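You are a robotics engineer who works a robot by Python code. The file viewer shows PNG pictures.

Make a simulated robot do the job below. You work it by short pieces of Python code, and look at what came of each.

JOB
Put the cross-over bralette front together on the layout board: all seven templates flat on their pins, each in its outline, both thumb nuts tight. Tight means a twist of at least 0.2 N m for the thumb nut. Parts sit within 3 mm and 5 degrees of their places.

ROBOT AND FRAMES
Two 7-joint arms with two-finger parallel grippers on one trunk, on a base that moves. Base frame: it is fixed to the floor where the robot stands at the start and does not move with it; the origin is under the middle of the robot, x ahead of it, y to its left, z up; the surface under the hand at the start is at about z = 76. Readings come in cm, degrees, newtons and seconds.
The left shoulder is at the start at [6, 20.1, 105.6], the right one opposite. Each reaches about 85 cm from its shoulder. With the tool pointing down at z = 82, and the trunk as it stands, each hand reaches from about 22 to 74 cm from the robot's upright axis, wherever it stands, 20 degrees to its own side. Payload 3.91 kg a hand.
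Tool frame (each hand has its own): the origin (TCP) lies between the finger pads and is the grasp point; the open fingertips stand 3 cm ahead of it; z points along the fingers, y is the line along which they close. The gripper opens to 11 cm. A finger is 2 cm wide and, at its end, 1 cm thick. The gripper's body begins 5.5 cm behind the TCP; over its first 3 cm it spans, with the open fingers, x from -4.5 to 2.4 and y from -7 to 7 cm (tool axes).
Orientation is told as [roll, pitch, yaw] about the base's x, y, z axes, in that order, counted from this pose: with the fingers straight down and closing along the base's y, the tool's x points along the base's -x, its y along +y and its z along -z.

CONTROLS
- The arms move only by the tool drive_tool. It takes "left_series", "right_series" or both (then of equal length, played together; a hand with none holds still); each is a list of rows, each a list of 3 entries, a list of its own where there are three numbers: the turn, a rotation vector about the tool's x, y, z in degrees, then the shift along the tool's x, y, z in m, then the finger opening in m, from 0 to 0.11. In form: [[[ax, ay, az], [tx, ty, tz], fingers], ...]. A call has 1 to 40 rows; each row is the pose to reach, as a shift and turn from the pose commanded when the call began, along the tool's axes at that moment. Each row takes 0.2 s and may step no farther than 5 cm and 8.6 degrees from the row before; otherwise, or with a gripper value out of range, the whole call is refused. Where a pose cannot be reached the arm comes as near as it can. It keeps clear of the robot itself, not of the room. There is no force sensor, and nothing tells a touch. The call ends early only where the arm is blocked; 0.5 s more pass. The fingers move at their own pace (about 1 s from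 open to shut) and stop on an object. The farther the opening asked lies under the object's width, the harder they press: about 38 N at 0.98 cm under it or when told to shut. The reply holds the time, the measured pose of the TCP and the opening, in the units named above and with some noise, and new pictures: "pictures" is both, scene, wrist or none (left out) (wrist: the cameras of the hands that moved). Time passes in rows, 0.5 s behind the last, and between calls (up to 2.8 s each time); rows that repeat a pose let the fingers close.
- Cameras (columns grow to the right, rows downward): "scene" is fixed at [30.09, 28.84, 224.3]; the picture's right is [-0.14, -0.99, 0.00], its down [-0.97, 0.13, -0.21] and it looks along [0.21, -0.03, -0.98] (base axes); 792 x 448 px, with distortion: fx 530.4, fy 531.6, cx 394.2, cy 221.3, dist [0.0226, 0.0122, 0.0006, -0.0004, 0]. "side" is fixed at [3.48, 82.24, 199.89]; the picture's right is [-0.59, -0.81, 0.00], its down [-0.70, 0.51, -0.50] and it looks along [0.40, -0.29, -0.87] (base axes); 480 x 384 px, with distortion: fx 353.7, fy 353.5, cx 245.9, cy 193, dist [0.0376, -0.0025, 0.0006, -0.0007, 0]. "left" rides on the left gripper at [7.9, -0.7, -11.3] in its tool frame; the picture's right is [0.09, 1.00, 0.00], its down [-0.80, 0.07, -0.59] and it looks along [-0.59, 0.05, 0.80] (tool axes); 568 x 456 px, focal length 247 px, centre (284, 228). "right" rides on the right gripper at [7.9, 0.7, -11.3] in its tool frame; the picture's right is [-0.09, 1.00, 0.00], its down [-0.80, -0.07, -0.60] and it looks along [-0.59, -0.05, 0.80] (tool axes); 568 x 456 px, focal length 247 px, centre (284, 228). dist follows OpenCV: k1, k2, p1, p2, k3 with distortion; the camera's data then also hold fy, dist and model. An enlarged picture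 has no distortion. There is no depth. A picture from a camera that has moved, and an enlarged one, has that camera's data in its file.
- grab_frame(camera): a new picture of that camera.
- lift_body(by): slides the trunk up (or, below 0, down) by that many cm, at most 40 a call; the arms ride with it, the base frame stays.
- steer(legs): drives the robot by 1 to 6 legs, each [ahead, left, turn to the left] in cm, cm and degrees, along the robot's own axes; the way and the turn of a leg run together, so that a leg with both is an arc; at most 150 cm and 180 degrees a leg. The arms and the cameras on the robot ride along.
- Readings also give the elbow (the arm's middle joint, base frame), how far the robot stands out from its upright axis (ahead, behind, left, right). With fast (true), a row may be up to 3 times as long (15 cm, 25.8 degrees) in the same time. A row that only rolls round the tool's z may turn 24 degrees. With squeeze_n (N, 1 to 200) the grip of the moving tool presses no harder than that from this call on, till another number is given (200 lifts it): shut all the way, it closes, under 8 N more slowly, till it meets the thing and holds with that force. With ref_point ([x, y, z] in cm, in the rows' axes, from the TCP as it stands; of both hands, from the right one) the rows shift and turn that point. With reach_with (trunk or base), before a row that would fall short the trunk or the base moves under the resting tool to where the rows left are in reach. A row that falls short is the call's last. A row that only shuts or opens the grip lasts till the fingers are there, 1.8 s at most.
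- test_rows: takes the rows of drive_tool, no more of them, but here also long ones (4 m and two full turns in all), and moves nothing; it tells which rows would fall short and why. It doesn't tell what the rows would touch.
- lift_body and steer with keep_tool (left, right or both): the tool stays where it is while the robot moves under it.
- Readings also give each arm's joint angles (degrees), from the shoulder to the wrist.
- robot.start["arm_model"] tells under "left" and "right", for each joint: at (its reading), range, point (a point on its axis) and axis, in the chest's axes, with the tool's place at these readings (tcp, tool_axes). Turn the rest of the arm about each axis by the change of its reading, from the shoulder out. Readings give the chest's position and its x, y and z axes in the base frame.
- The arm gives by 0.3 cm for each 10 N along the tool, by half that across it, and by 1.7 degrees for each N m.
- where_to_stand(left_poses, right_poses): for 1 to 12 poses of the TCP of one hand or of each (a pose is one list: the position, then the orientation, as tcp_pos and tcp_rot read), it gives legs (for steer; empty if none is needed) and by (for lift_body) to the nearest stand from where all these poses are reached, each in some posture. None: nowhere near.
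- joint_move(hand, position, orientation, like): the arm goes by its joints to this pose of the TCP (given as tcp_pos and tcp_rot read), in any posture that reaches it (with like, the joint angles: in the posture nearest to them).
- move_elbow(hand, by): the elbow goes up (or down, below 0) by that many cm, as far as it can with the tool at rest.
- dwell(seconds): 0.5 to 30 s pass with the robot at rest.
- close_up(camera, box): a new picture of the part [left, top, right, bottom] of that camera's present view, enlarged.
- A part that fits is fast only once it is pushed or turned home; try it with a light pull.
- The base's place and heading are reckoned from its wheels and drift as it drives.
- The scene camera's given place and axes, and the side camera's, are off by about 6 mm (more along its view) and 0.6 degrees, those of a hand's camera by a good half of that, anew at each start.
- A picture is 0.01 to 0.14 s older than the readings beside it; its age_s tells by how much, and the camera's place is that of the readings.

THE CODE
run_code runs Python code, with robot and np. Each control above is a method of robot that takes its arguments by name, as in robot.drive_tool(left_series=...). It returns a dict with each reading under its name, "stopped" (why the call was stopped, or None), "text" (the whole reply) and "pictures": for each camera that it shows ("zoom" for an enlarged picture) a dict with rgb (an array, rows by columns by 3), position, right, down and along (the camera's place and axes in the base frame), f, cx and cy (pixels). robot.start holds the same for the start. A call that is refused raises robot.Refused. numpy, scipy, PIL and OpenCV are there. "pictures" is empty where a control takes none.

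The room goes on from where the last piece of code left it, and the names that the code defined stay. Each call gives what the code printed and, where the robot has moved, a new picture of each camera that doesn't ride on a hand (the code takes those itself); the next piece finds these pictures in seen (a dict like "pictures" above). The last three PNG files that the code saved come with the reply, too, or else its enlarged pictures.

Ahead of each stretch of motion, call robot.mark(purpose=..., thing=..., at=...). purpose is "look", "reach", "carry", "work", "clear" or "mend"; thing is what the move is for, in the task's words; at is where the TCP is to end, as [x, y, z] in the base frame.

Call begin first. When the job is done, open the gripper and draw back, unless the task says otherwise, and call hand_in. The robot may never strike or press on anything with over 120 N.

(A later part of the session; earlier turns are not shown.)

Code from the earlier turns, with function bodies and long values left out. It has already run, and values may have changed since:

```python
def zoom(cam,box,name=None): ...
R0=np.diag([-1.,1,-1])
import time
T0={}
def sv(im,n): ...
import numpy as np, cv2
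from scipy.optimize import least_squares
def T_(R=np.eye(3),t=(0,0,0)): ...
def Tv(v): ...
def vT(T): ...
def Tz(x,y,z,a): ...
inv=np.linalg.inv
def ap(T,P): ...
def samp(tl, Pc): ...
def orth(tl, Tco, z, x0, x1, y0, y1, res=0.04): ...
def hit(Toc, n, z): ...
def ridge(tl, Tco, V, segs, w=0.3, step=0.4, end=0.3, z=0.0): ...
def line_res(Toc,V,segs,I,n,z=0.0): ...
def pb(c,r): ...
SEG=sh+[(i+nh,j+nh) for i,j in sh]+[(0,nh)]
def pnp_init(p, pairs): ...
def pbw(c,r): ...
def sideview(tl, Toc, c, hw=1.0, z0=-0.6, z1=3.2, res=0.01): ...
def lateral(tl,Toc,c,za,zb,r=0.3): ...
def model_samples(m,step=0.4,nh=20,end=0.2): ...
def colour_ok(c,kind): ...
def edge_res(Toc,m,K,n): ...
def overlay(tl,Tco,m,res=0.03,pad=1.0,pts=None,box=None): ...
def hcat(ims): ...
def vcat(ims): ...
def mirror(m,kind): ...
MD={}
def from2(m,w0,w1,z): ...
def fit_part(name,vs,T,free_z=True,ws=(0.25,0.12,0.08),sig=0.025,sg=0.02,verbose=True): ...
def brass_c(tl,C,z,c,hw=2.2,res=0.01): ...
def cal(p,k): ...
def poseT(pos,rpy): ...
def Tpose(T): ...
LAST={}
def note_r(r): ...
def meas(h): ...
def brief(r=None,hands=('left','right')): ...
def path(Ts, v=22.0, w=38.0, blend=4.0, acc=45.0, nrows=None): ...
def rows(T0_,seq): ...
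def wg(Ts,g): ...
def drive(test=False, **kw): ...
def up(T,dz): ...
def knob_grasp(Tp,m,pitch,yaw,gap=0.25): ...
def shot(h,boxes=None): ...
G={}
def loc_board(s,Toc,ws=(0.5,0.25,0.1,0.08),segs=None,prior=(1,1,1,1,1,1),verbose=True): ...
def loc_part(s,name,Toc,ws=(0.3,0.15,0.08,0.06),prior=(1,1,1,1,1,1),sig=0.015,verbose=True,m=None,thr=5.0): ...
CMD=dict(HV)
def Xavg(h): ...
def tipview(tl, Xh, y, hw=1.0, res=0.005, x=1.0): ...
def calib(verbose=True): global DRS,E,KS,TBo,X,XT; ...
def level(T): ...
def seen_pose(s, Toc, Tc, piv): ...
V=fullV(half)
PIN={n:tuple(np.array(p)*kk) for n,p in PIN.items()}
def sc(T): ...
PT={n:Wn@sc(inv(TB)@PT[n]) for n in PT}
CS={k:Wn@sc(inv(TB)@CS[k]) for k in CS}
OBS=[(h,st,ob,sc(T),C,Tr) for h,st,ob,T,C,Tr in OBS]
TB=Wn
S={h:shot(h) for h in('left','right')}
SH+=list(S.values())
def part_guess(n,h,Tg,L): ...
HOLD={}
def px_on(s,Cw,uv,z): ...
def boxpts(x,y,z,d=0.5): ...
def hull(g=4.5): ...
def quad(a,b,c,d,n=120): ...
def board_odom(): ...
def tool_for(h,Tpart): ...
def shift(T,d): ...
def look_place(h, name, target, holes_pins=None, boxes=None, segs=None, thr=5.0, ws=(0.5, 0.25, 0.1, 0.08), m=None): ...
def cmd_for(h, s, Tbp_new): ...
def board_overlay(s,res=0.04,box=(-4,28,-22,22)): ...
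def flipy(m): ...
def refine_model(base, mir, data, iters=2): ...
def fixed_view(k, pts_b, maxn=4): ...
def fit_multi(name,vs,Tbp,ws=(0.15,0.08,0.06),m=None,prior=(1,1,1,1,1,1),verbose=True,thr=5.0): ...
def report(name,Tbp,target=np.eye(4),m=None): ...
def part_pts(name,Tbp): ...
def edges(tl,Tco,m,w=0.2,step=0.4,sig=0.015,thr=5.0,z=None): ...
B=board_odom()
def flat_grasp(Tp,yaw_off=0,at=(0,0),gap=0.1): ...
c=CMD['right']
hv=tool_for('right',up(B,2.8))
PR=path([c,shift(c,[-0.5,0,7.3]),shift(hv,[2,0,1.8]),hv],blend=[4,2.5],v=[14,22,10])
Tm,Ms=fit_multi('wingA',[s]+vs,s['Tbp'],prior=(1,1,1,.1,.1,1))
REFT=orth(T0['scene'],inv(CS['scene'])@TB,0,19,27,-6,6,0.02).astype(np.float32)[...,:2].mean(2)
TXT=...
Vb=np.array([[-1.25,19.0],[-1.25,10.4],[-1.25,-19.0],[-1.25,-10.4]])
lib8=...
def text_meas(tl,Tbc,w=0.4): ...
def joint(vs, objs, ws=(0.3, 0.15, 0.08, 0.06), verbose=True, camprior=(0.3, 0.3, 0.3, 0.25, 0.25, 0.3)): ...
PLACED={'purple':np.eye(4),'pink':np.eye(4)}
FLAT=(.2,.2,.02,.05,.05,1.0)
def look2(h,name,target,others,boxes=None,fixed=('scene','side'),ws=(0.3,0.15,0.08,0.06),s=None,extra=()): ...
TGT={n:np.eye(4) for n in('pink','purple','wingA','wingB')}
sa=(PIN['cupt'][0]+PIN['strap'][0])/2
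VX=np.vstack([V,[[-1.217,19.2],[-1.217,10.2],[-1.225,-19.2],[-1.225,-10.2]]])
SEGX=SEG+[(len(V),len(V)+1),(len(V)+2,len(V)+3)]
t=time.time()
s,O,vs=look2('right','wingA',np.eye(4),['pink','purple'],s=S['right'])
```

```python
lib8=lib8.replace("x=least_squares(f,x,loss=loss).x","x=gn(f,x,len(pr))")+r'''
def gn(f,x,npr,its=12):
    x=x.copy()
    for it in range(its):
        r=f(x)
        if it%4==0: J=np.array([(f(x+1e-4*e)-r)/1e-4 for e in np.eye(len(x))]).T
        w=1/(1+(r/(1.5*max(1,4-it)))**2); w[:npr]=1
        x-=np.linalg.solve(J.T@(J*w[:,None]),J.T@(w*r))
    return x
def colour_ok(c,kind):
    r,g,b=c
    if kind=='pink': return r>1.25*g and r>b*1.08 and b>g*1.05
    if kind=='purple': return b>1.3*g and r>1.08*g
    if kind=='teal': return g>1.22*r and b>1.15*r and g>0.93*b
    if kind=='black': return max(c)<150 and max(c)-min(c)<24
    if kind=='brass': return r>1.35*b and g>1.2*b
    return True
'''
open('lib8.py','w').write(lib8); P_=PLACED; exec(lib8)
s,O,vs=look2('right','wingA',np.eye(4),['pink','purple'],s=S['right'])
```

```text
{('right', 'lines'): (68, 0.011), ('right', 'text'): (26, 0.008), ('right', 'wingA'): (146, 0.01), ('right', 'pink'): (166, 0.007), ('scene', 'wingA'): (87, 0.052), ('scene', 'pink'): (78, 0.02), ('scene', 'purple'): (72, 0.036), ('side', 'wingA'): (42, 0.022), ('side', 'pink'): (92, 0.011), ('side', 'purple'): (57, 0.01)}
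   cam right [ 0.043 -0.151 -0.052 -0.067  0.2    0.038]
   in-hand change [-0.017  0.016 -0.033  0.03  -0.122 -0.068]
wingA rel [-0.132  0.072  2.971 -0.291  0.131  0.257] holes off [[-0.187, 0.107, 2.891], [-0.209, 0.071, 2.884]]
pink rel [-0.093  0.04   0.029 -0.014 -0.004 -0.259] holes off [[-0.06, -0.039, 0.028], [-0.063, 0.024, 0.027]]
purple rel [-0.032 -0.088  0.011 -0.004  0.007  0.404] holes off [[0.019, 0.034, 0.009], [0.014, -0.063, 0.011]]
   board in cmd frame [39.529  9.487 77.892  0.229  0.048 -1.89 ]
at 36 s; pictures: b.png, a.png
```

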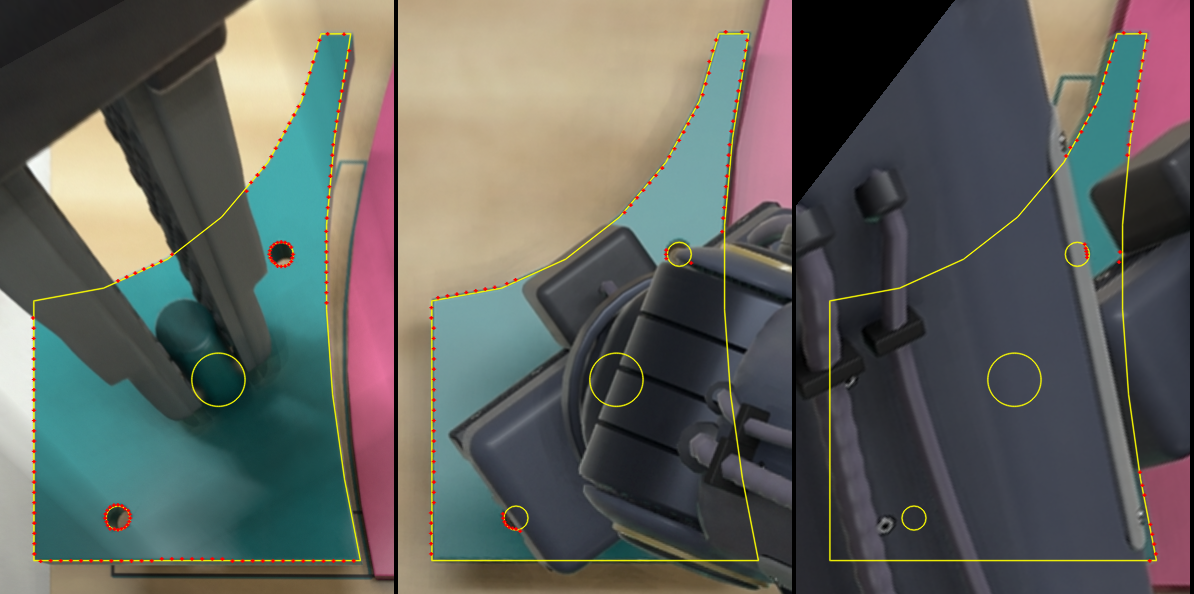

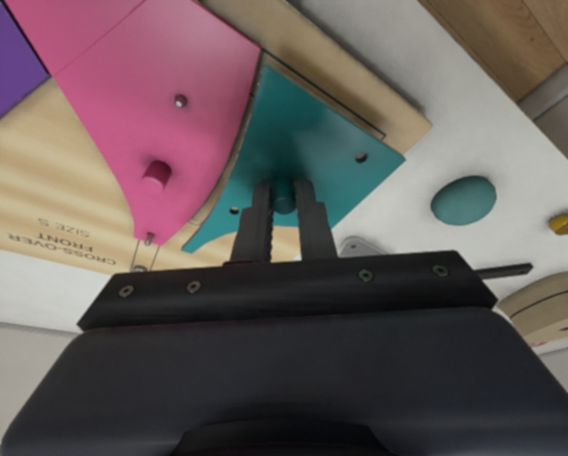

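```python
for v in vs[1:]:
    P,n=text_meas(v['tl'],v['Tbc']); print(v['h'],'text',len(P),np.median(hit(v['Tbc'],n,0)[:,:2]-P,0) if len(P) else '')
    I,n=ridge(v['tl'],inv(v['Tbc']),VX,SEGX,w=0.1); e=line_res(v['Tbc'],VX,SEGX,I,n); print({int(k):float(np.median(e[I==k]).round(3)) for k in np.unique(I)})
    print([(p['f'],p['cx'],p['cy']) for p in v['tl']], v['tl'][0]['position'],v['tl'][0]['along'])
    M=edges(v['tl'],inv(v['Tbc'])@O['wingA'],MD['wingA'],w=0.12,sig=0.025,step=0.3); e=edge_res(inv(O['wingA'])@v['Tbc'],MD['wingA'],*M); print({int(k):float(np.median(e[M[0]==k]).round(3)) for k in np.unique(M[0])})
M=edges(s['tl'],inv(s['Tbc'])@O['wingA'],MD['wingA'],w=0.08,step=0.3); e=edge_res(inv(O['wingA'])@s['Tbc'],MD['wingA'],*M); print({int(k):float(np.median(e[M[0]==k]).round(3)) for k in np.unique(M[0])})
I,n=ridge(s['tl'],inv(s['Tbc']),VX,SEGX,w=0.1); e=line_res(s['Tbc'],VX,SEGX,I,n); print({int(k):float(np.median(e[I==k]).round(3)) for k in np.unique(I)})
P,n=text_meas(s['tl'],s['Tbc']); print(np.median(hit(s['Tbc'],n,0)[:,:2]-P,0))
```

```text
scene text 0 
{2: -0.012, 4: -0.022, 23: 0.003, 25: -0.017, 38: -0.008, 39: 0.002, 40: 0.004, 41: -0.006}
[(3183.3, 127.4, 63.5), (3185.3, 127.0, -50.1)] [ 30.09  28.84 224.3 ] [ 0.206 -0.028 -0.978]
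{-2: -0.0, -1: -0.048, 0: -0.057, 1: 0.065, 2: 0.061, 4: -0.027, 5: -0.031, 6: -0.002, 7: 0.061, 8: -0.042, 9: -0.066, 10: -0.071}
side text 13 [0.001 0.014]
{2: -0.034, 4: -0.001, 19: 0.024, 20: -0.011, 23: -0.012, 25: -0.004, 35: -0.017, 36: -0.022, 42: 0.008, 44: -0.013}
[(2121.8, -245.3, 317.9), (2121.8, -245.3, 317.9), (2121.8, -245.3, 239.7), (2121.8, -245.3, 239.7)] [  3.48  82.24 199.89] [ 0.403 -0.292 -0.868]
{-1: 0.054, 5: -0.009, 6: -0.011, 7: 0.037, 8: -0.011, 9: -0.048, 10: -0.076, 13: 0.029, 14: 0.008}
{-2: -0.016, -1: -0.005, 0: -0.004, 2: 0.022, 3: 0.032, 4: -0.007, 5: -0.004, 6: -0.007, 7: -0.007, 8: 0.002, 9: -0.018, 10: -0.005, 14: 0.008}
{0: 0.007, 2: -0.021, 4: -0.012, 20: -0.018, 43: 0.001}
[0.003 0.01 ]
at 36 s; pictures: none, as the robot has not moved
```

```python
PLACED['pink'],PLACED['purple']=level(O['pink']),level(O['purple'])
for n in PLACED: PLACED[n][2,3]=0
tg=cmd_for('right',s,Tz(-0.025,0,2.45,0))
r=drive(right=(CMD['right'],wg(path([CMD['right'],tg],v=2,nrows=2),0))); CMD['right']=tg
s,O,vs=look2('right','wingA',np.eye(4),['pink','purple'])
```

```text
t 36.2 base [12.22, 15.18, -0.8] chest [12.3, 15.25, 105.54]
  right [43.82, 23.39, 84.43] [0.5, -11.0, 34.3] open 1.47 q [-57.6, 53.0, -12.3, 116.5, -19.9, 16.4, 33.1] elb [32.45, 9.45, 132.45]
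   {('right', 'lines'): (66, 0.014), ('right', 'text'): (26, 0.004), ('right', 'wingA'): (145, 0.011), ('right', 'pink'): (163, 0.007), ('scene', 'wingA'): (87, 0.044), ('scene', 'pink'): (76, 0.022), ('scene', 'purple'): (68, 0.036), ('side', 'wingA'): (31, 0.012), ('side', 'pink'): (96, 0.011), ('side', 'purple'): (58, 0.008)}
   cam right [-0.036 -0.06  -0.14  -0.123 -0.042  0.115]
   in-hand change [ 0.013 -0.013  0.011  0.013  0.086  0.083]
wingA rel [-0.06   0.073  2.405  0.145  0.077 -0.363] holes off [[0.016, 0.022, 2.425], [0.048, 0.072, 2.448]]
pink rel [-0.093  0.043  0.027 -0.013 -0.001 -0.284] holes off [[-0.056, -0.043, 0.025], [-0.06, 0.025, 0.025]]
purple rel [-0.032 -0.092  0.009 -0.004  0.005  0.417] holes off [[0.021, 0.035, 0.008], [0.016, -0.066, 0.009]]
   board in cmd frame [39.557  9.421 77.925  0.068 -0.112 -1.611]
at 36 s; pictures: scene, side, b.png, a.png
```

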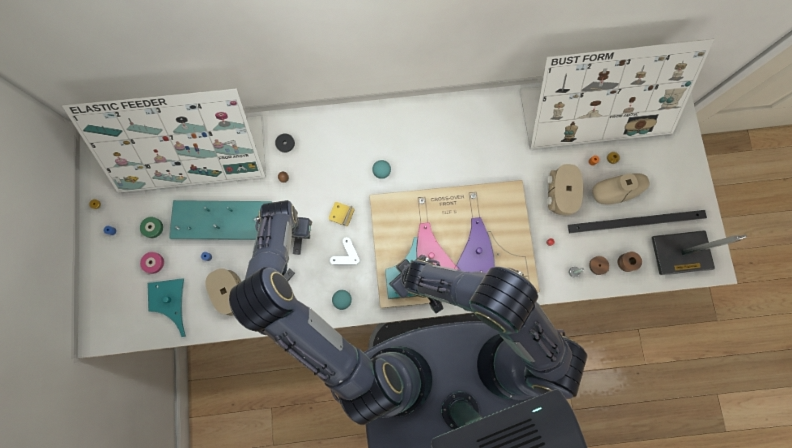

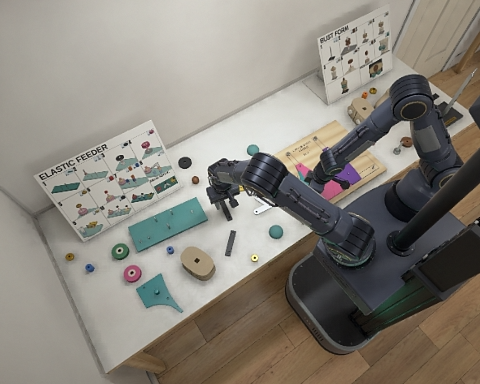

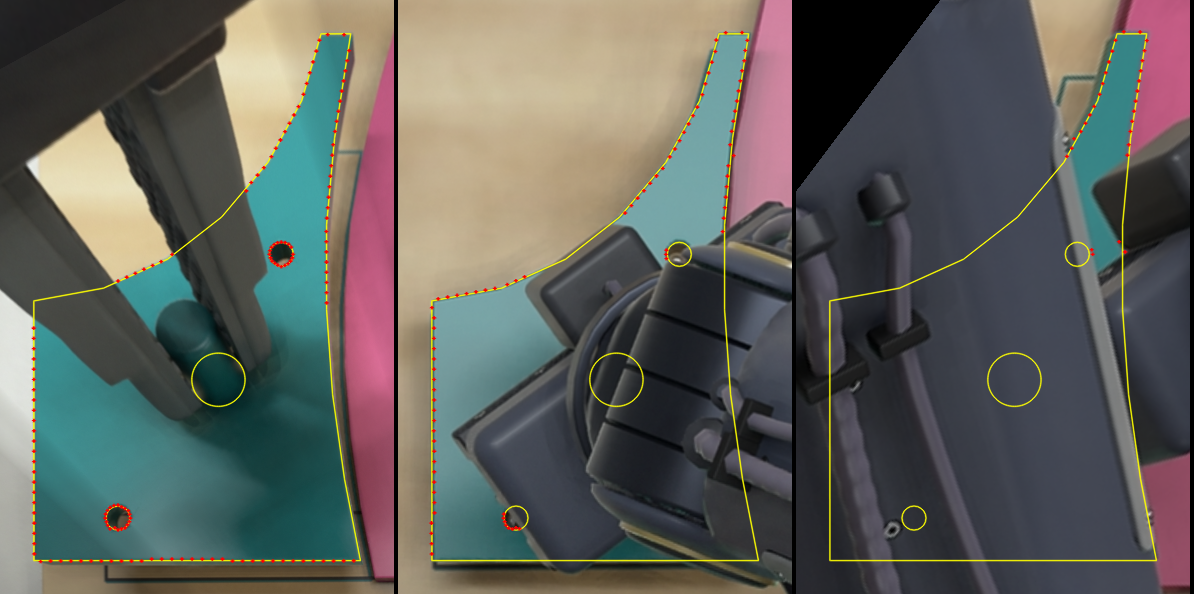

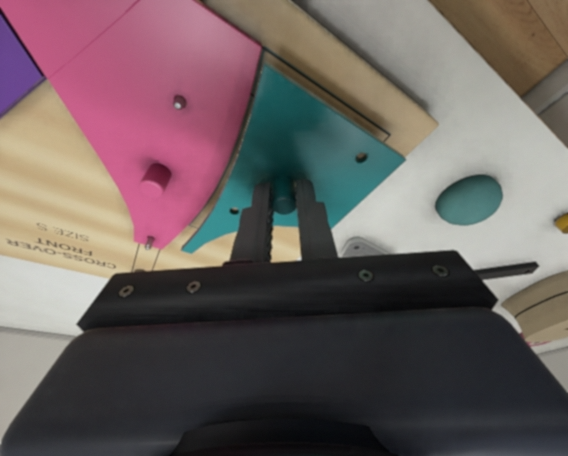

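```python
def blendT(A,Bm,f): return A@Tv(vT(inv(A)@Bm)*f)
def insert_seq(h,s,target,zs,f=0.7,g=0):
    # lateral/turn error is corrected by the share f; heights are measured at the holes' middle
    T=s['Tbp']; out=[]
    mid=np.r_[np.mean([c for c,r in MD[s['name']]['holes']],0),0]; Cm=T_(t=mid)
    for z in zs:
        A=T@Cm; Bm=up(target,z)@Cm; A[2,3]=Bm[2,3]; out.append((cmd_for(h,s,blendT(A,Bm,f)@inv(Cm)),g))
    return out
s['name']='wingA'
seq=insert_seq('right',s,Tz(-0.02,0,0,0),(2.3,2.05,1.7,1.3,0.9,0.45,0.15,0.02))
r=drive(right=(CMD['right'],seq)); CMD['right']=seq[-1][0]
s,O,vs=look2('right','wingA',np.eye(4),['pink','purple'])
```

```text
t 38.1 base [12.22, 15.18, -0.8] chest [12.3, 15.26, 105.54]
  right [43.73, 23.24, 81.99] [0.5, -11.1, 34.3] open 1.47 q [-57.6, 57.1, -13.3, 116.3, -20.1, 12.3, 33.6] elb [33.46, 11.34, 131.07]
   {('right', 'lines'): (5, 0.01), ('right', 'text'): (18, 0.006), ('right', 'wingA'): (137, 0.011), ('right', 'pink'): (159, 0.007), ('scene', 'wingA'): (87, 0.022), ('scene', 'pink'): (78, 0.027), ('scene', 'purple'): (62, 0.032), ('side', 'wingA'): (20, 0.017), ('side', 'pink'): (130, 0.022), ('side', 'purple'): (78, 0.009)}
   cam right [-0.054  0.045 -0.112 -0.003  0.025 -0.04 ]
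   in-hand change [ 0.     0.01  -0.035  0.064 -0.049 -0.02 ]
wingA rel [-0.044 -0.073  0.051  0.021  0.109 -0.185] holes off [[-0.005, -0.098, 0.04], [0.011, -0.073, 0.057]]
pink rel [-0.081 -0.001  0.015 -0.021  0.01  -0.169] holes off [[-0.059, -0.052, 0.01], [-0.062, -0.011, 0.012]]
purple rel [-0.039 -0.091  0.009 -0.004  0.002  0.429] holes off [[0.015, 0.04, 0.009], [0.01, -0.064, 0.009]]
   board in cmd frame [39.57   9.505 77.92   0.026 -0.148 -1.515]
at 38 s; pictures: scene, side, b.png, a.png
```

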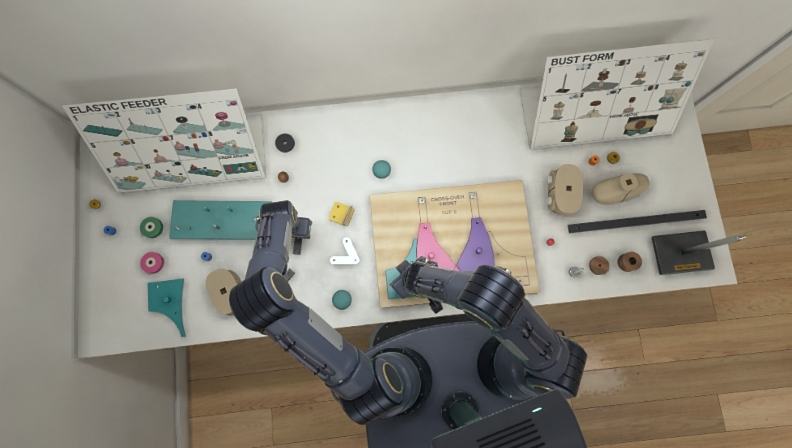

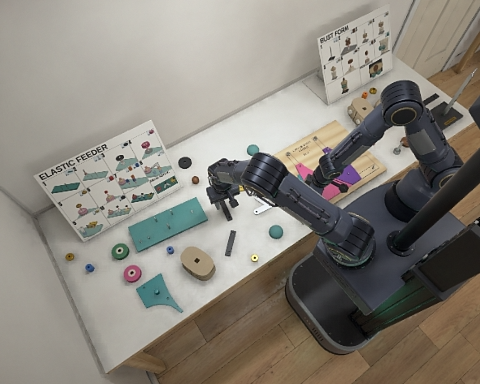

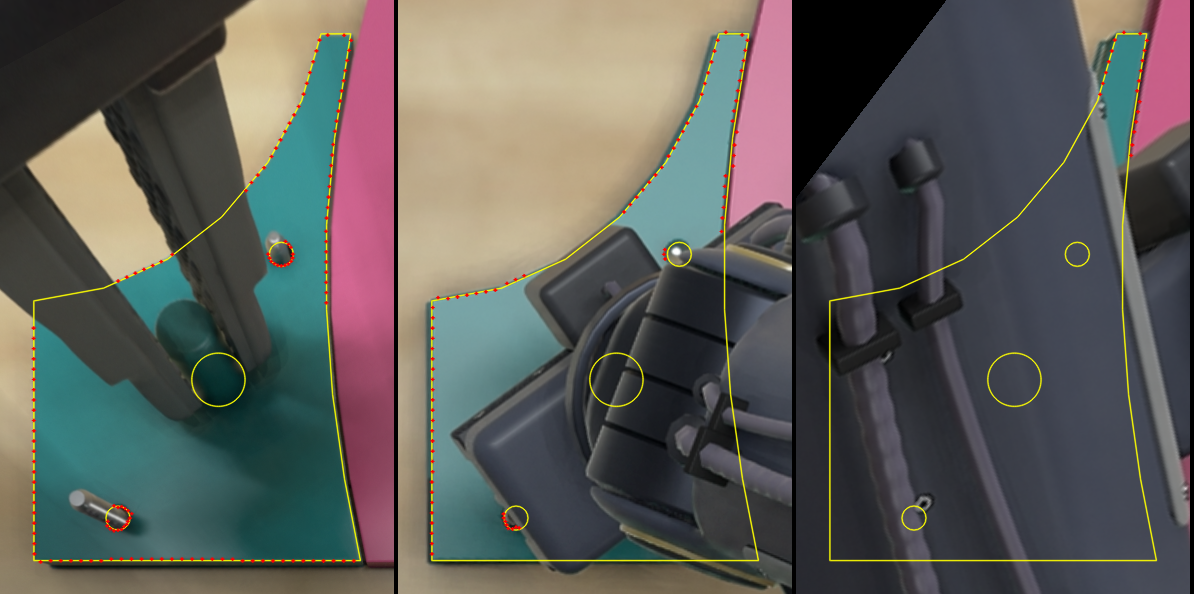

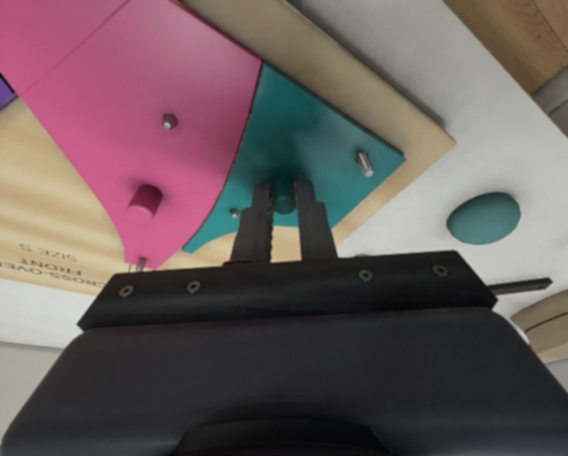

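```python
PLACED['wingA']=level(O['wingA']); PLACED['wingA'][2,3]=0
c=CMD['right']; park=poseT([47,-15,92],[0,0,-10])
PR=path([c,up(c,7),park],blend=4,v=[14,22])
robot.mark(purpose='clear',thing='left wing template',at=[47,-15,92])
r=drive(right=(c,[(c,4.5)]+wg(PR,4.5))); CMD['right']=park
def facev(tl,Toc,p0,e,L,z0=-0.8,z1=1.4,res=0.01):
    U,Zz=np.meshgrid(np.arange(-L,L,res),np.arange(z1,z0,-res)); P=np.array([*p0,0])+U[...,None]*np.array([*e,0])+Zz[...,None]*np.array([0,0,1.])
    im=np.nan_to_num(samp(tl,ap(inv(Toc),P))); im=(255*(im/255)**0.6).clip(0,255).astype(np.uint8).copy()
    for z in np.arange(-0.6,z1,0.2):
        y=int(round((z1-z)/res)); cv2.line(im,(0,y),(40,y),(255,0,0),1); cv2.putText(im,'%.1f'%z,(0,y-2),0,0.4,(255,0,0),1)
    return im
Toc,M=loc_part(dict(tl=T0['left']),'strap1',inv(PT['strap1'])@CS['left'],prior=(.3,.3,.3,.1,.1,.5))
i1=facev(T0['left'],Toc,(-5,0),(0,-1),1.8)
i2=facev(S['left']['tl'],S['left']['Toc'],(-5,0),(0,-1),1.8)
Toc,M=loc_part(dict(tl=T0['right']),'band',inv(PT['band'])@CS['right'],prior=(.3,.3,.3,.1,.1,.5))
i3=facev(T0['right'],Toc,(0,19.53),(1,0),1.8)
i4=facev(T0['side'],inv(PT['band'])@CS['side'],(0,19.53),(1,0),1.8)
sv(hcat([i1,i2,i3,i4]),'a.png')
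```

```text
t 42.0 base [12.21, 15.18, -0.8] chest [12.35, 15.23, 105.7]
  right [46.87, -15.01, 92.35] [-0.2, 0.1, -10.0] open 4.43 q [-14.9, 16.2, -32.1, 122.6, -17.4, 39.1, 7.0] elb [27.36, -13.73, 137.2]
   strap1 n 135 inl 125 mad 0.002 holes [(20, -0.0), (19, 0.003)] shift [ 0.142  0.132 -0.233 -0.413 -0.726 -0.293]
   band n 320 inl 314 mad 0.0016 holes [(17, -0.011)] shift [-0.5    0.694  1.561 -0.18  -0.037 -0.055]
at 42 s; pictures: scene, side, a.png
```

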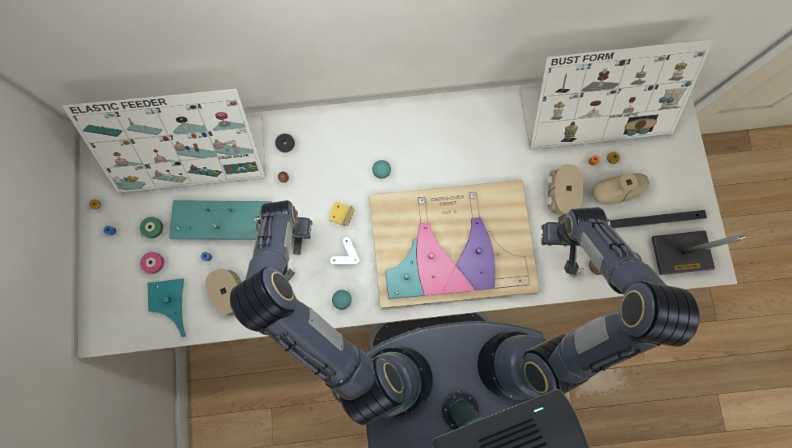

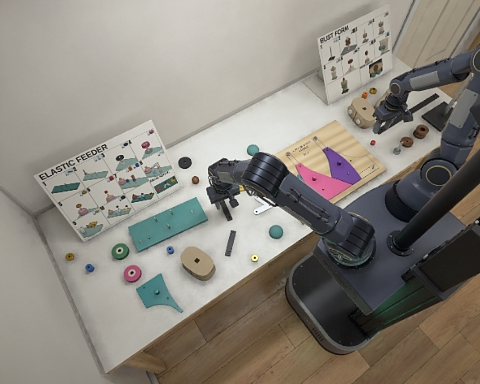

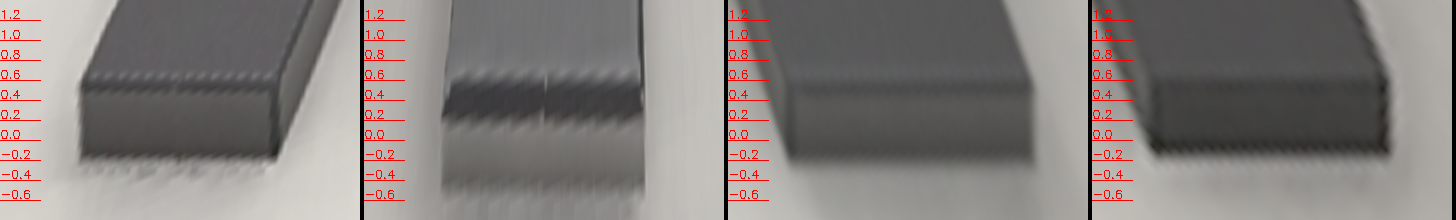

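```python
MD['strap1']['t']=0.78; MD['band']['t']=0.78; MD['band']['poly'][:,0]=np.sign(MD['band']['poly'][:,0])*1.2
for n in('strap1','strap2','band'): PT[n][2,3]=PT['pink'][2,3]
sl=S['left']; P=DRS[-1]@PT['strap1']
sl['Toc'],sl['Mp']=loc_part(sl,'strap1',inv(P)@meas('left')@XT['left'],ws=(0.25,0.15,0.08,0.06),prior=(.5,.5,.1,.03,.03,1))
L,T=seen_pose(sl,sl['Toc'],CMD['left'],[0,0,0.8]); print(vT(T))
G['strap1']=g=flat_grasp(L,gap=0.14); print(Tpose(g))
assert 78.85<g[2,3]<79.15
robot.mark(purpose='reach',thing='first strap template',at=[float(x) for x in g[:3,3]])
r=drive(left=(CMD['left'],wg(path([CMD['left'],g],v=8,nrows=4),4.5)+[(g,0)]*2)); CMD['left']=g
s=shot('left'); SH.append(s); S['left']=s
s['Toc'],s['Mp']=loc_part(s,'strap1',inv(L)@g@XT['left'],prior=(.5,.5,.1,.03,.03,1)); HOLD['left']=s['Toc']
print('  strap in tool',vT(T_(R0)@XT['left']@inv(s['Toc'])))
sv(hcat([s['full']['rgb'],overlay(s['tl'],inv(s['Toc']),MD['strap1'],pts=s['Mp'][1],res=0.015)]),'a.png')
```

```text
strap1 n 133 inl 119 mad 0.003 holes [(19, -0.012), (18, -0.009)] shift [-0.108  0.165 -0.012  0.     0.008  0.004]
[ 59.358  51.881  75.919  -0.101   0.003 -12.983]
[ 59.358  51.882  79.059   0.      0.    -12.983]
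t 44.6 base [12.22, 15.18, -0.8] chest [12.35, 15.22, 105.71]
  left [59.41, 51.83, 79.27] [0.0, 0.1, -12.7] open 1.88 q [22.1, 45.5, -2.0, 93.3, -29.4, 36.6, -12.8] elb [40.67, 52.12, 124.69]
   strap1 n 134 inl 101 mad 0.0056 holes [(20, -0.003), (19, -0.007)] shift [-0.026  0.009 -0.033  0.002  0.008  0.034]
  strap in tool [ 0.026 -0.009 -3.107 -0.002 -0.008 -0.034]
at 45 s; pictures: scene, side, a.png
```

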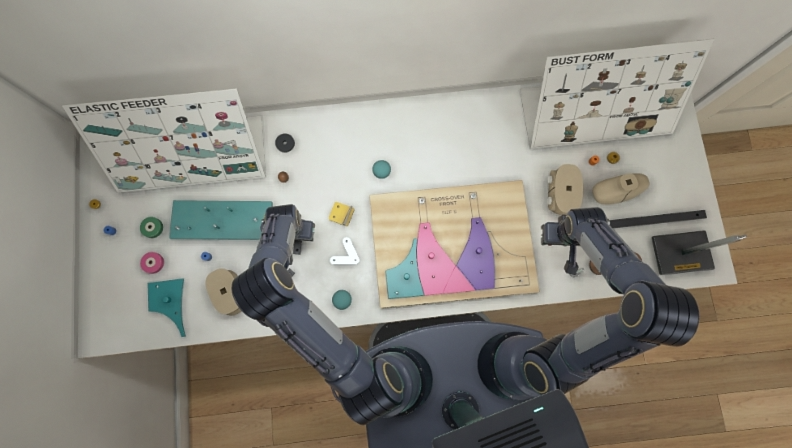

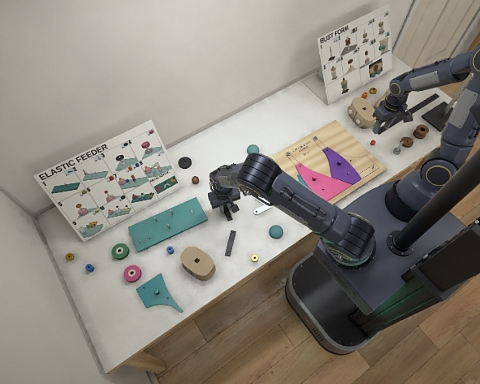

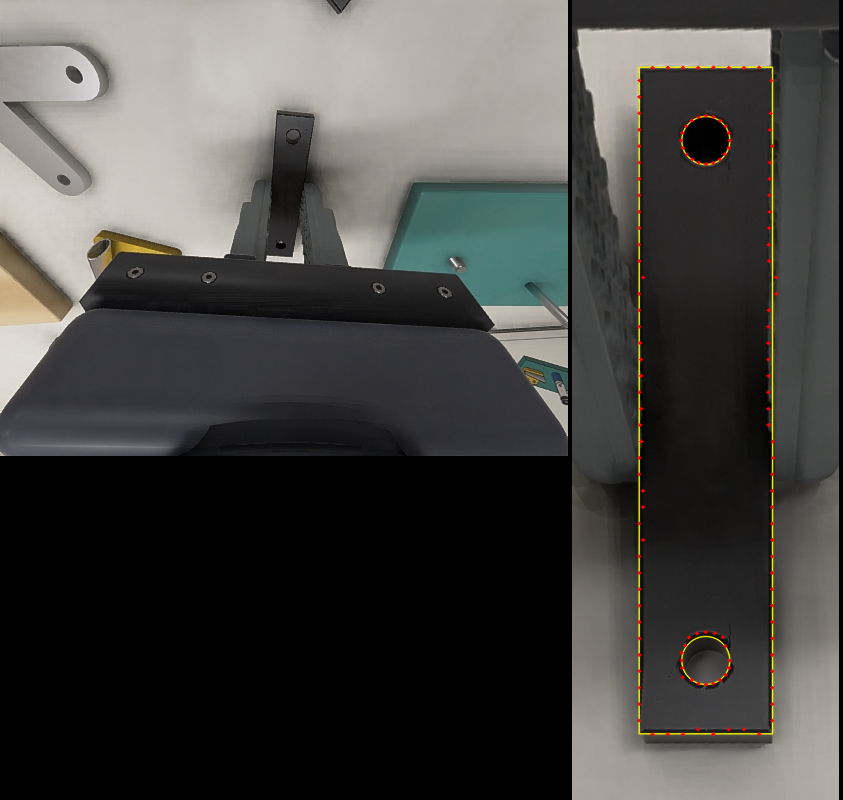

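```python
lib8b=lib8.replace("def look2(h,name,target,others,","def look2(h,name,target,others,tilt=0.6,").replace("(.5,.5,.5,.6,.6,1.5)","(.5,.5,.5,tilt,tilt,1.5)").replace("PLACED={'purple':np.eye(4),'pink':np.eye(4)}","").replace("s['Tbp']=O[name];","s['name']=name; s['Tbp']=O[name];")
exec(lib8b); open('lib8.py','w').write(lib8b)
B=board_odom(); c=CMD['left']; hv=tool_for('left',B@up(TGT['strap1'],1.75))
PL=path([c,up(c,7.0),shift(hv,[0,2,2.2]),hv],blend=[4,2.5],v=[14,22,10])
robot.mark(purpose='carry',thing='first strap template',at=[float(x) for x in tool_for('left',B@TGT['strap1'])[:3,3]])
r=drive(left=(c,wg(PL,0))); CMD['left']=hv
s,O,vs=look2('left','strap1',TGT['strap1'],['pink','purple'],tilt=0.15)
```

```text
t 49.0 base [12.22, 15.18, -0.8] chest [12.31, 14.99, 105.56]
  left [60.6, 1.78, 83.45] [0.0, -0.2, -1.8] open 1.88 q [-35.4, 71.0, 1.0, 68.6, -21.3, 54.2, 48.9] elb [43.93, 21.52, 122.35]
   {('left', 'lines'): (53, 0.005), ('left', 'text'): (24, 0.007), ('left', 'strap1'): (115, 0.008), ('left', 'pink'): (57, 0.004), ('left', 'purple'): (36, 0.007), ('scene', 'strap1'): (57, 0.033), ('scene', 'pink'): (37, 0.022), ('scene', 'purple'): (71, 0.016), ('side', 'strap1'): (54, 0.039), ('side', 'pink'): (148, 0.016), ('side', 'purple'): (9, 0.073)}
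   cam left [-0.014 -0.094 -0.063  0.046 -0.035  0.005]
   in-hand change [-0.075 -0.005  0.075 -0.016 -0.03  -0.072]
strap1 rel [ 0.193  0.161  1.635 -0.015 -0.135 -0.084] holes off [[0.193, 0.155, 1.644], [0.193, 0.167, 1.625]]
pink rel [-0.042  0.034 -0.003 -0.018 -0.007 -0.251] holes off [[-0.01, -0.042, -0.003], [-0.013, 0.019, -0.005]]
purple rel [-0.056 -0.02   0.001 -0.     0.008  0.178] holes off [[-0.033, 0.034, -0.001], [-0.035, -0.009, 0.001]]
   board in cmd frame [39.235  9.358 78.128  0.034  0.164 -1.546]
at 49 s; pictures: scene, side, b.png, a.png
```

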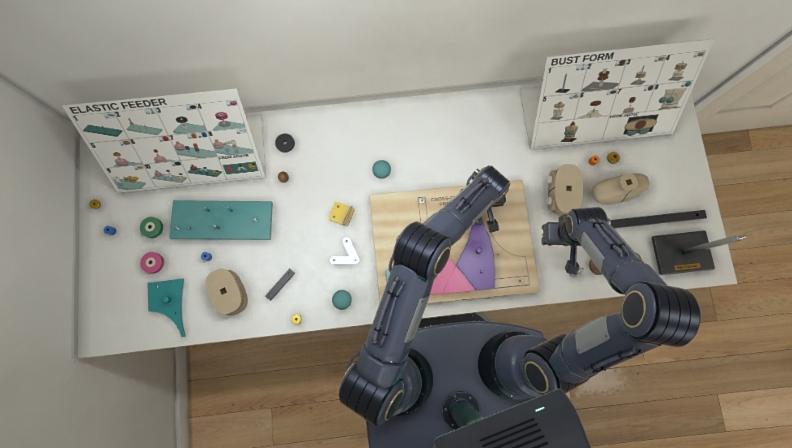

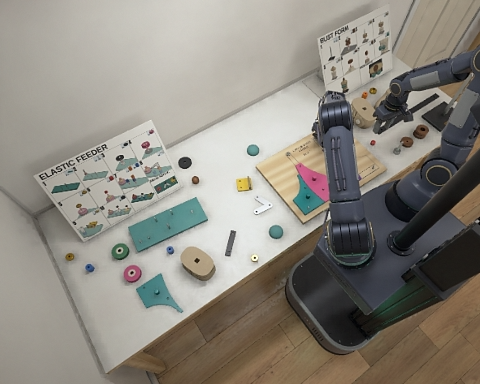

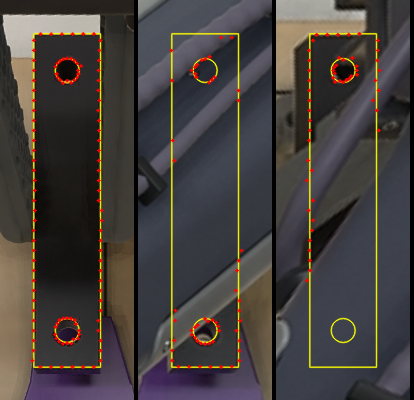

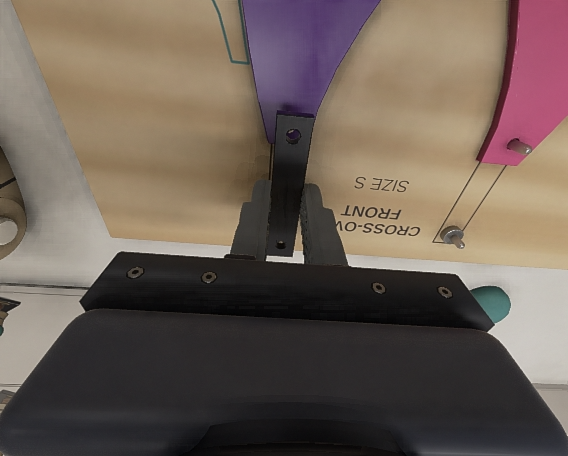

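```python
seq=insert_seq('left',s,shift(TGT['strap1'],[-0.02,0,0]),(1.5,1.3,1.0,0.6,0.25,0.03),f=1.0)
r=drive(left=(CMD['left'],seq)); CMD['left']=seq[-1][0]
s,O,vs=look2('left','strap1',TGT['strap1'],['pink','purple'],tilt=0.3)
sv(overlay(s['tl'],inv(s['Toc']),MD['strap1'],res=0.012),'c.png')
```

```text
t 50.6 base [12.22, 15.18, -0.8] chest [12.33, 14.99, 105.56]
  left [60.3, 1.61, 81.93] [-0.1, -0.4, -1.8] open 1.88 q [-35.5, 72.5, 0.6, 68.8, -21.5, 52.3, 49.4] elb [44.5, 20.99, 121.36]
   {('left', 'lines'): (51, 0.004), ('left', 'text'): (24, 0.005), ('left', 'strap1'): (112, 0.021), ('left', 'pink'): (52, 0.006), ('left', 'purple'): (42, 0.005), ('scene', 'strap1'): (62, 0.039), ('scene', 'pink'): (36, 0.022), ('scene', 'purple'): (71, 0.019), ('side', 'strap1'): (55, 0.05), ('side', 'pink'): (149, 0.016), ('side', 'purple'): (9, 0.079)}
   cam left [-0.032  0.001 -0.023  0.095 -0.031  0.001]
   in-hand change [ 0.076  0.007 -0.068 -0.016 -0.034  0.011]
strap1 rel [-0.078 -0.039  0.201 -0.103 -0.253 -0.09 ] holes off [[-0.078, -0.046, 0.218], [-0.078, -0.033, 0.183]]
pink rel [-0.046  0.034 -0.001 -0.023 -0.003 -0.249] holes off [[-0.014, -0.041, -0.003], [-0.017, 0.019, -0.004]]
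purple rel [-0.033 -0.019  0.    -0.     0.007  0.163] holes off [[-0.012, 0.03, -0.002], [-0.014, -0.009, -0.0]]
   board in cmd frame [39.203  9.364 78.147  0.157  0.449 -1.468]
at 51 s; pictures: scene, side, b.png, a.png, c.png
```

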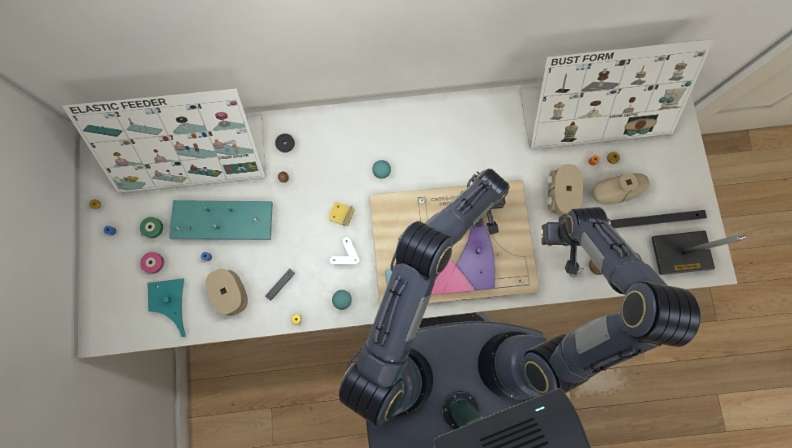

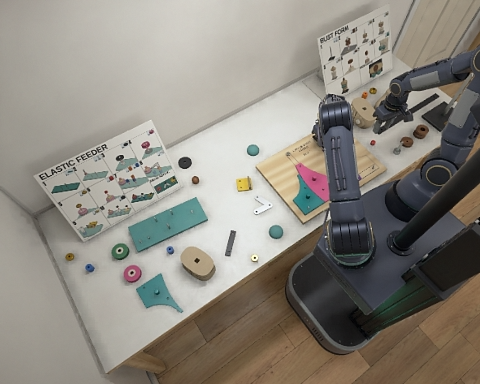

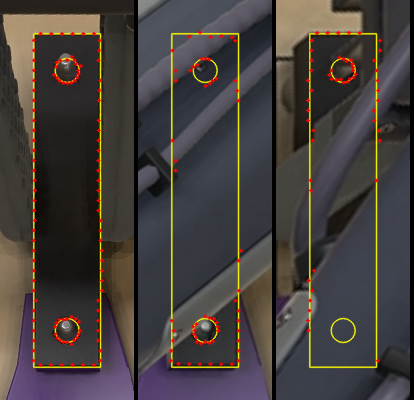

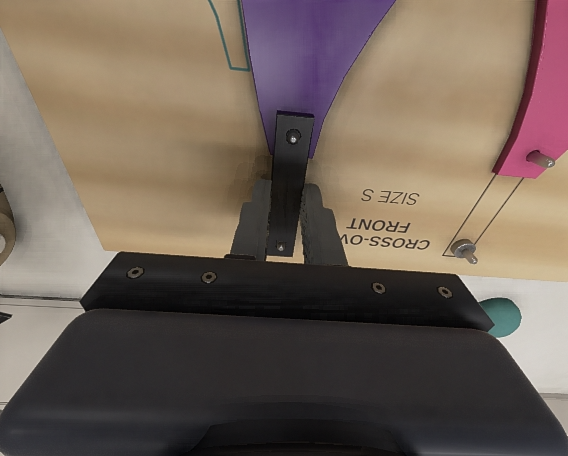

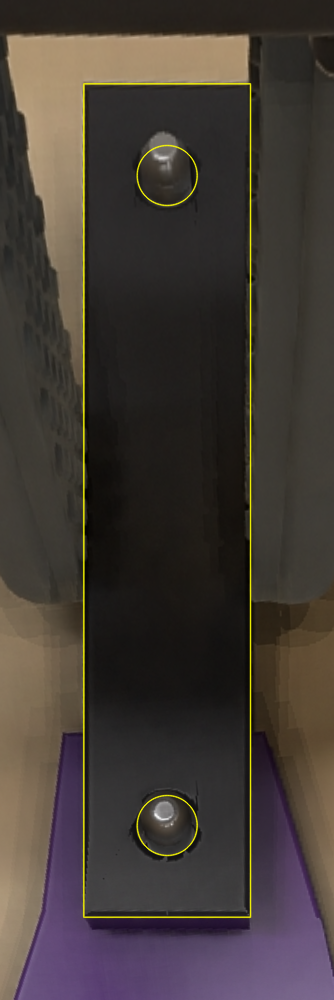

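```python
OBS.append(('left',1,'board',s['Tbc'],s['C'],s['T']))
c=CMD['left']; c1=up(c,-0.15); lift=up(c1,4.5)
robot.mark(purpose='clear',thing='first strap template',at=[float(x) for x in lift[:3,3]])
r=drive(left=(c,[(c1,0),(c1,4.5)]+wg(path([c1,lift],v=14),4.5))); CMD['left']=lift
sv(robot.grab_frame(camera='left')['pictures']['left']['rgb'],'c.png')
P=DRS[-1]@PT['strap2']; hs=up(flat_grasp(P),4.0)
robot.mark(purpose='reach',thing='second strap template',at=[float(x) for x in flat_grasp(P)[:3,3]])
r=drive(left=(lift,wg(path([lift,up(hs,4.0),hs],blend=3.5,v=[22,10]),4.5))); CMD['left']=hs
sl=shot('left'); SH.append(sl); S['left']=sl
sl['Toc'],sl['Mp']=loc_part(sl,'strap2',inv(P)@meas('left')@XT['left'],ws=(0.4,0.25,0.15,0.08,0.06),prior=(.5,.5,.1,.03,.03,1))
L,T=seen_pose(sl,sl['Toc'],CMD['left'],[0,0,0.8]); print(vT(T),vT(P))
sv(hcat([sl['full']['rgb'],overlay(sl['tl'],inv(sl['Toc']),MD['strap2'],pts=sl['Mp'][1],res=0.015)]),'b.png')
```

```text
t 52.5 base [12.22, 15.18, -0.8] chest [12.3, 14.99, 105.56]
  left [60.19, 1.51, 86.41] [0.0, 0.3, -1.8] open 4.47 q [-36.5, 68.3, 1.4, 68.5, -20.3, 57.4, 48.8] elb [43.5, 21.93, 123.7]
t 56.9 base [12.21, 15.18, -0.8] chest [12.23, 15.15, 105.69]
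  left [46.82, 58.38, 83.14] [0.2, -0.1, -47.8] open 4.47 q [39.3, 28.1, 1.1, 111.4, -31.8, 31.5, -59.9] elb [30.88, 55.03, 130.11]
   strap2 n 133 inl 115 mad 0.0015 holes [(19, -0.03), (18, -0.026)] shift [-0.12   0.051 -0.107 -0.001 -0.414  0.013]
[ 46.602  58.198  75.94    0.026   0.567 -47.585] [ 46.702  58.355  75.937   0.      0.    -47.686]
at 57 s; pictures: scene, side, c.png, b.png
```

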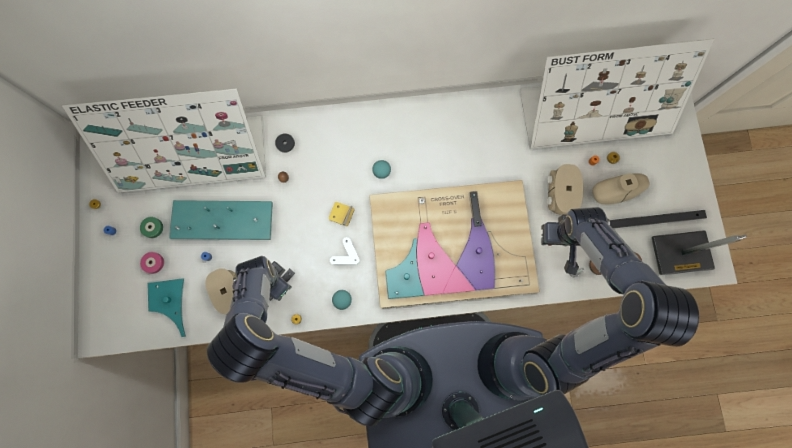

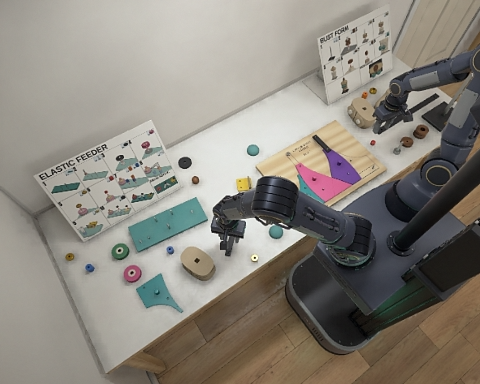

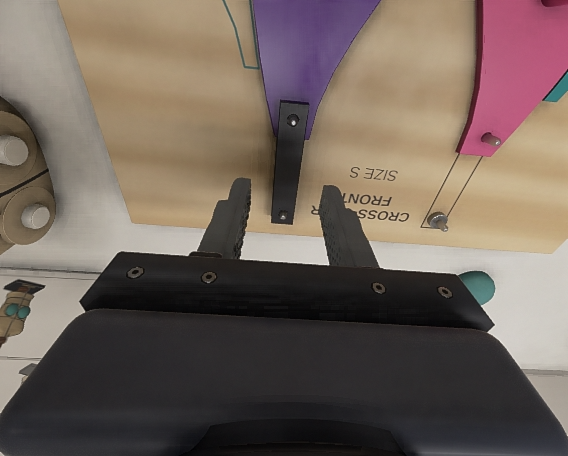

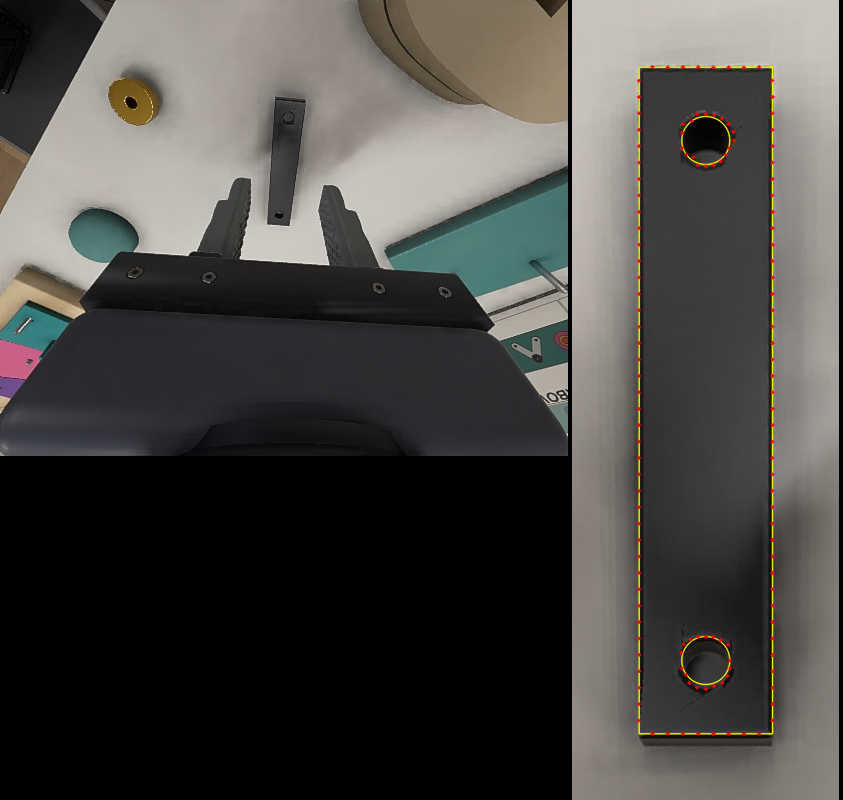

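```python
NZ=dict(h='left',tl=[zoom('left',[86,64,181,140],'c.png')],T=meas('left'))
G['strap2']=g=flat_grasp(L,gap=0.12); print(Tpose(g))
r=drive(left=(CMD['left'],wg(path([CMD['left'],g],v=8,nrows=4),4.5)+[(g,0)]*2)); CMD['left']=g
assert 1.7<LAST['left_opening']<2.1
s=shot('left'); SH.append(s); S['left']=s
s['Toc'],s['Mp']=loc_part(s,'strap2',inv(L)@g@XT['left'],prior=(.5,.5,.1,.03,.03,1)); HOLD['left']=s['Toc']
print('  strap in tool',vT(T_(R0)@XT['left']@inv(s['Toc'])))
c=g; hv=tool_for('left',B@up(TGT['strap2'],1.8))
PL=path([c,up(c,7.5),shift(hv,[-0.5,2,2.2]),hv],blend=[4,2.5],v=[14,22,10])
robot.mark(purpose='carry',thing='second strap template',at=[float(x) for x in tool_for('left',B@TGT['strap2'])[:3,3]])
r=drive(left=(c,wg(PL,0))); CMD['left']=hv
PLACED['strap1']=TGT['strap1'].copy()
s=shot('left'); SH.append(s)
s,O,vs=look2('left','strap2',TGT['strap2'],['pink','purple','wingA','strap1'],tilt=0.15,s=s,fixed=())
```

```text
[ 46.609  58.195  79.06    0.      0.    -47.586]
t 59.2 base [12.22, 15.18, -0.8] chest [12.23, 15.16, 105.69]
  left [46.69, 58.29, 79.28] [-0.1, 0.0, -47.5] open 1.84 q [38.7, 34.3, -1.6, 110.6, -34.4, 25.9, -57.3] elb [33.01, 56.01, 127.62]
   strap2 n 135 inl 106 mad 0.0031 holes [(20, -0.007), (19, -0.02)] shift [ 0.057  0.005  0.01  -0.    -0.451 -0.042]
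  strap in tool [-0.057 -0.005 -3.129  0.     0.451  0.042]
t 63.4 base [12.22, 15.18, -0.8] chest [12.26, 15.16, 105.64]
  left [61.0, 16.2, 83.7] [0.1, -0.3, -1.9] open 1.84 q [-23.7, 57.6, -2.6, 88.6, -24.3, 43.9, 39.5] elb [44.18, 30.6, 126.54]
   {('left', 'text'): (26, 0.002), ('left', 'strap2'): (115, 0.007), ('left', 'pink'): (45, 0.009), ('left', 'purple'): (21, 0.002), ('left', 'wingA'): (21, 0.006), ('left', 'strap1'): (114, 0.017)}
   cam left [ 0.088 -0.071  0.079  0.065 -0.152 -0.146]
   in-hand change [-0.004 -0.003  0.008 -0.211  0.059 -0.026]
strap2 rel [ 0.107 -0.04   1.826  0.097  0.137 -0.104] holes off [[0.107, -0.047, 1.817], [0.107, -0.033, 1.835]]
pink rel [-0.092 -0.001  0.001  0.     0.001 -0.102] holes off [[-0.079, -0.032, 0.001], [-0.08, -0.007, 0.001]]
purple rel [-0.016 -0.111  0.     0.    -0.     0.373] holes off [[0.031, 0.002, 0.0], [0.027, -0.088, 0.0]]
wingA rel [-0.124  0.06   0.     0.     0.    -0.613] holes off [[0.005, -0.026, 0.0], [0.058, 0.059, 0.0]]
strap1 rel [-0.036 -0.064 -0.001  0.008 -0.004  0.177] holes off [[-0.036, -0.052, -0.001], [-0.036, -0.076, -0.002]]
   board in cmd frame [39.306  9.569 77.901  0.11  -0.198 -1.573]
at 63 s; pictures: scene, side, c.png, b.png, a.png
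```

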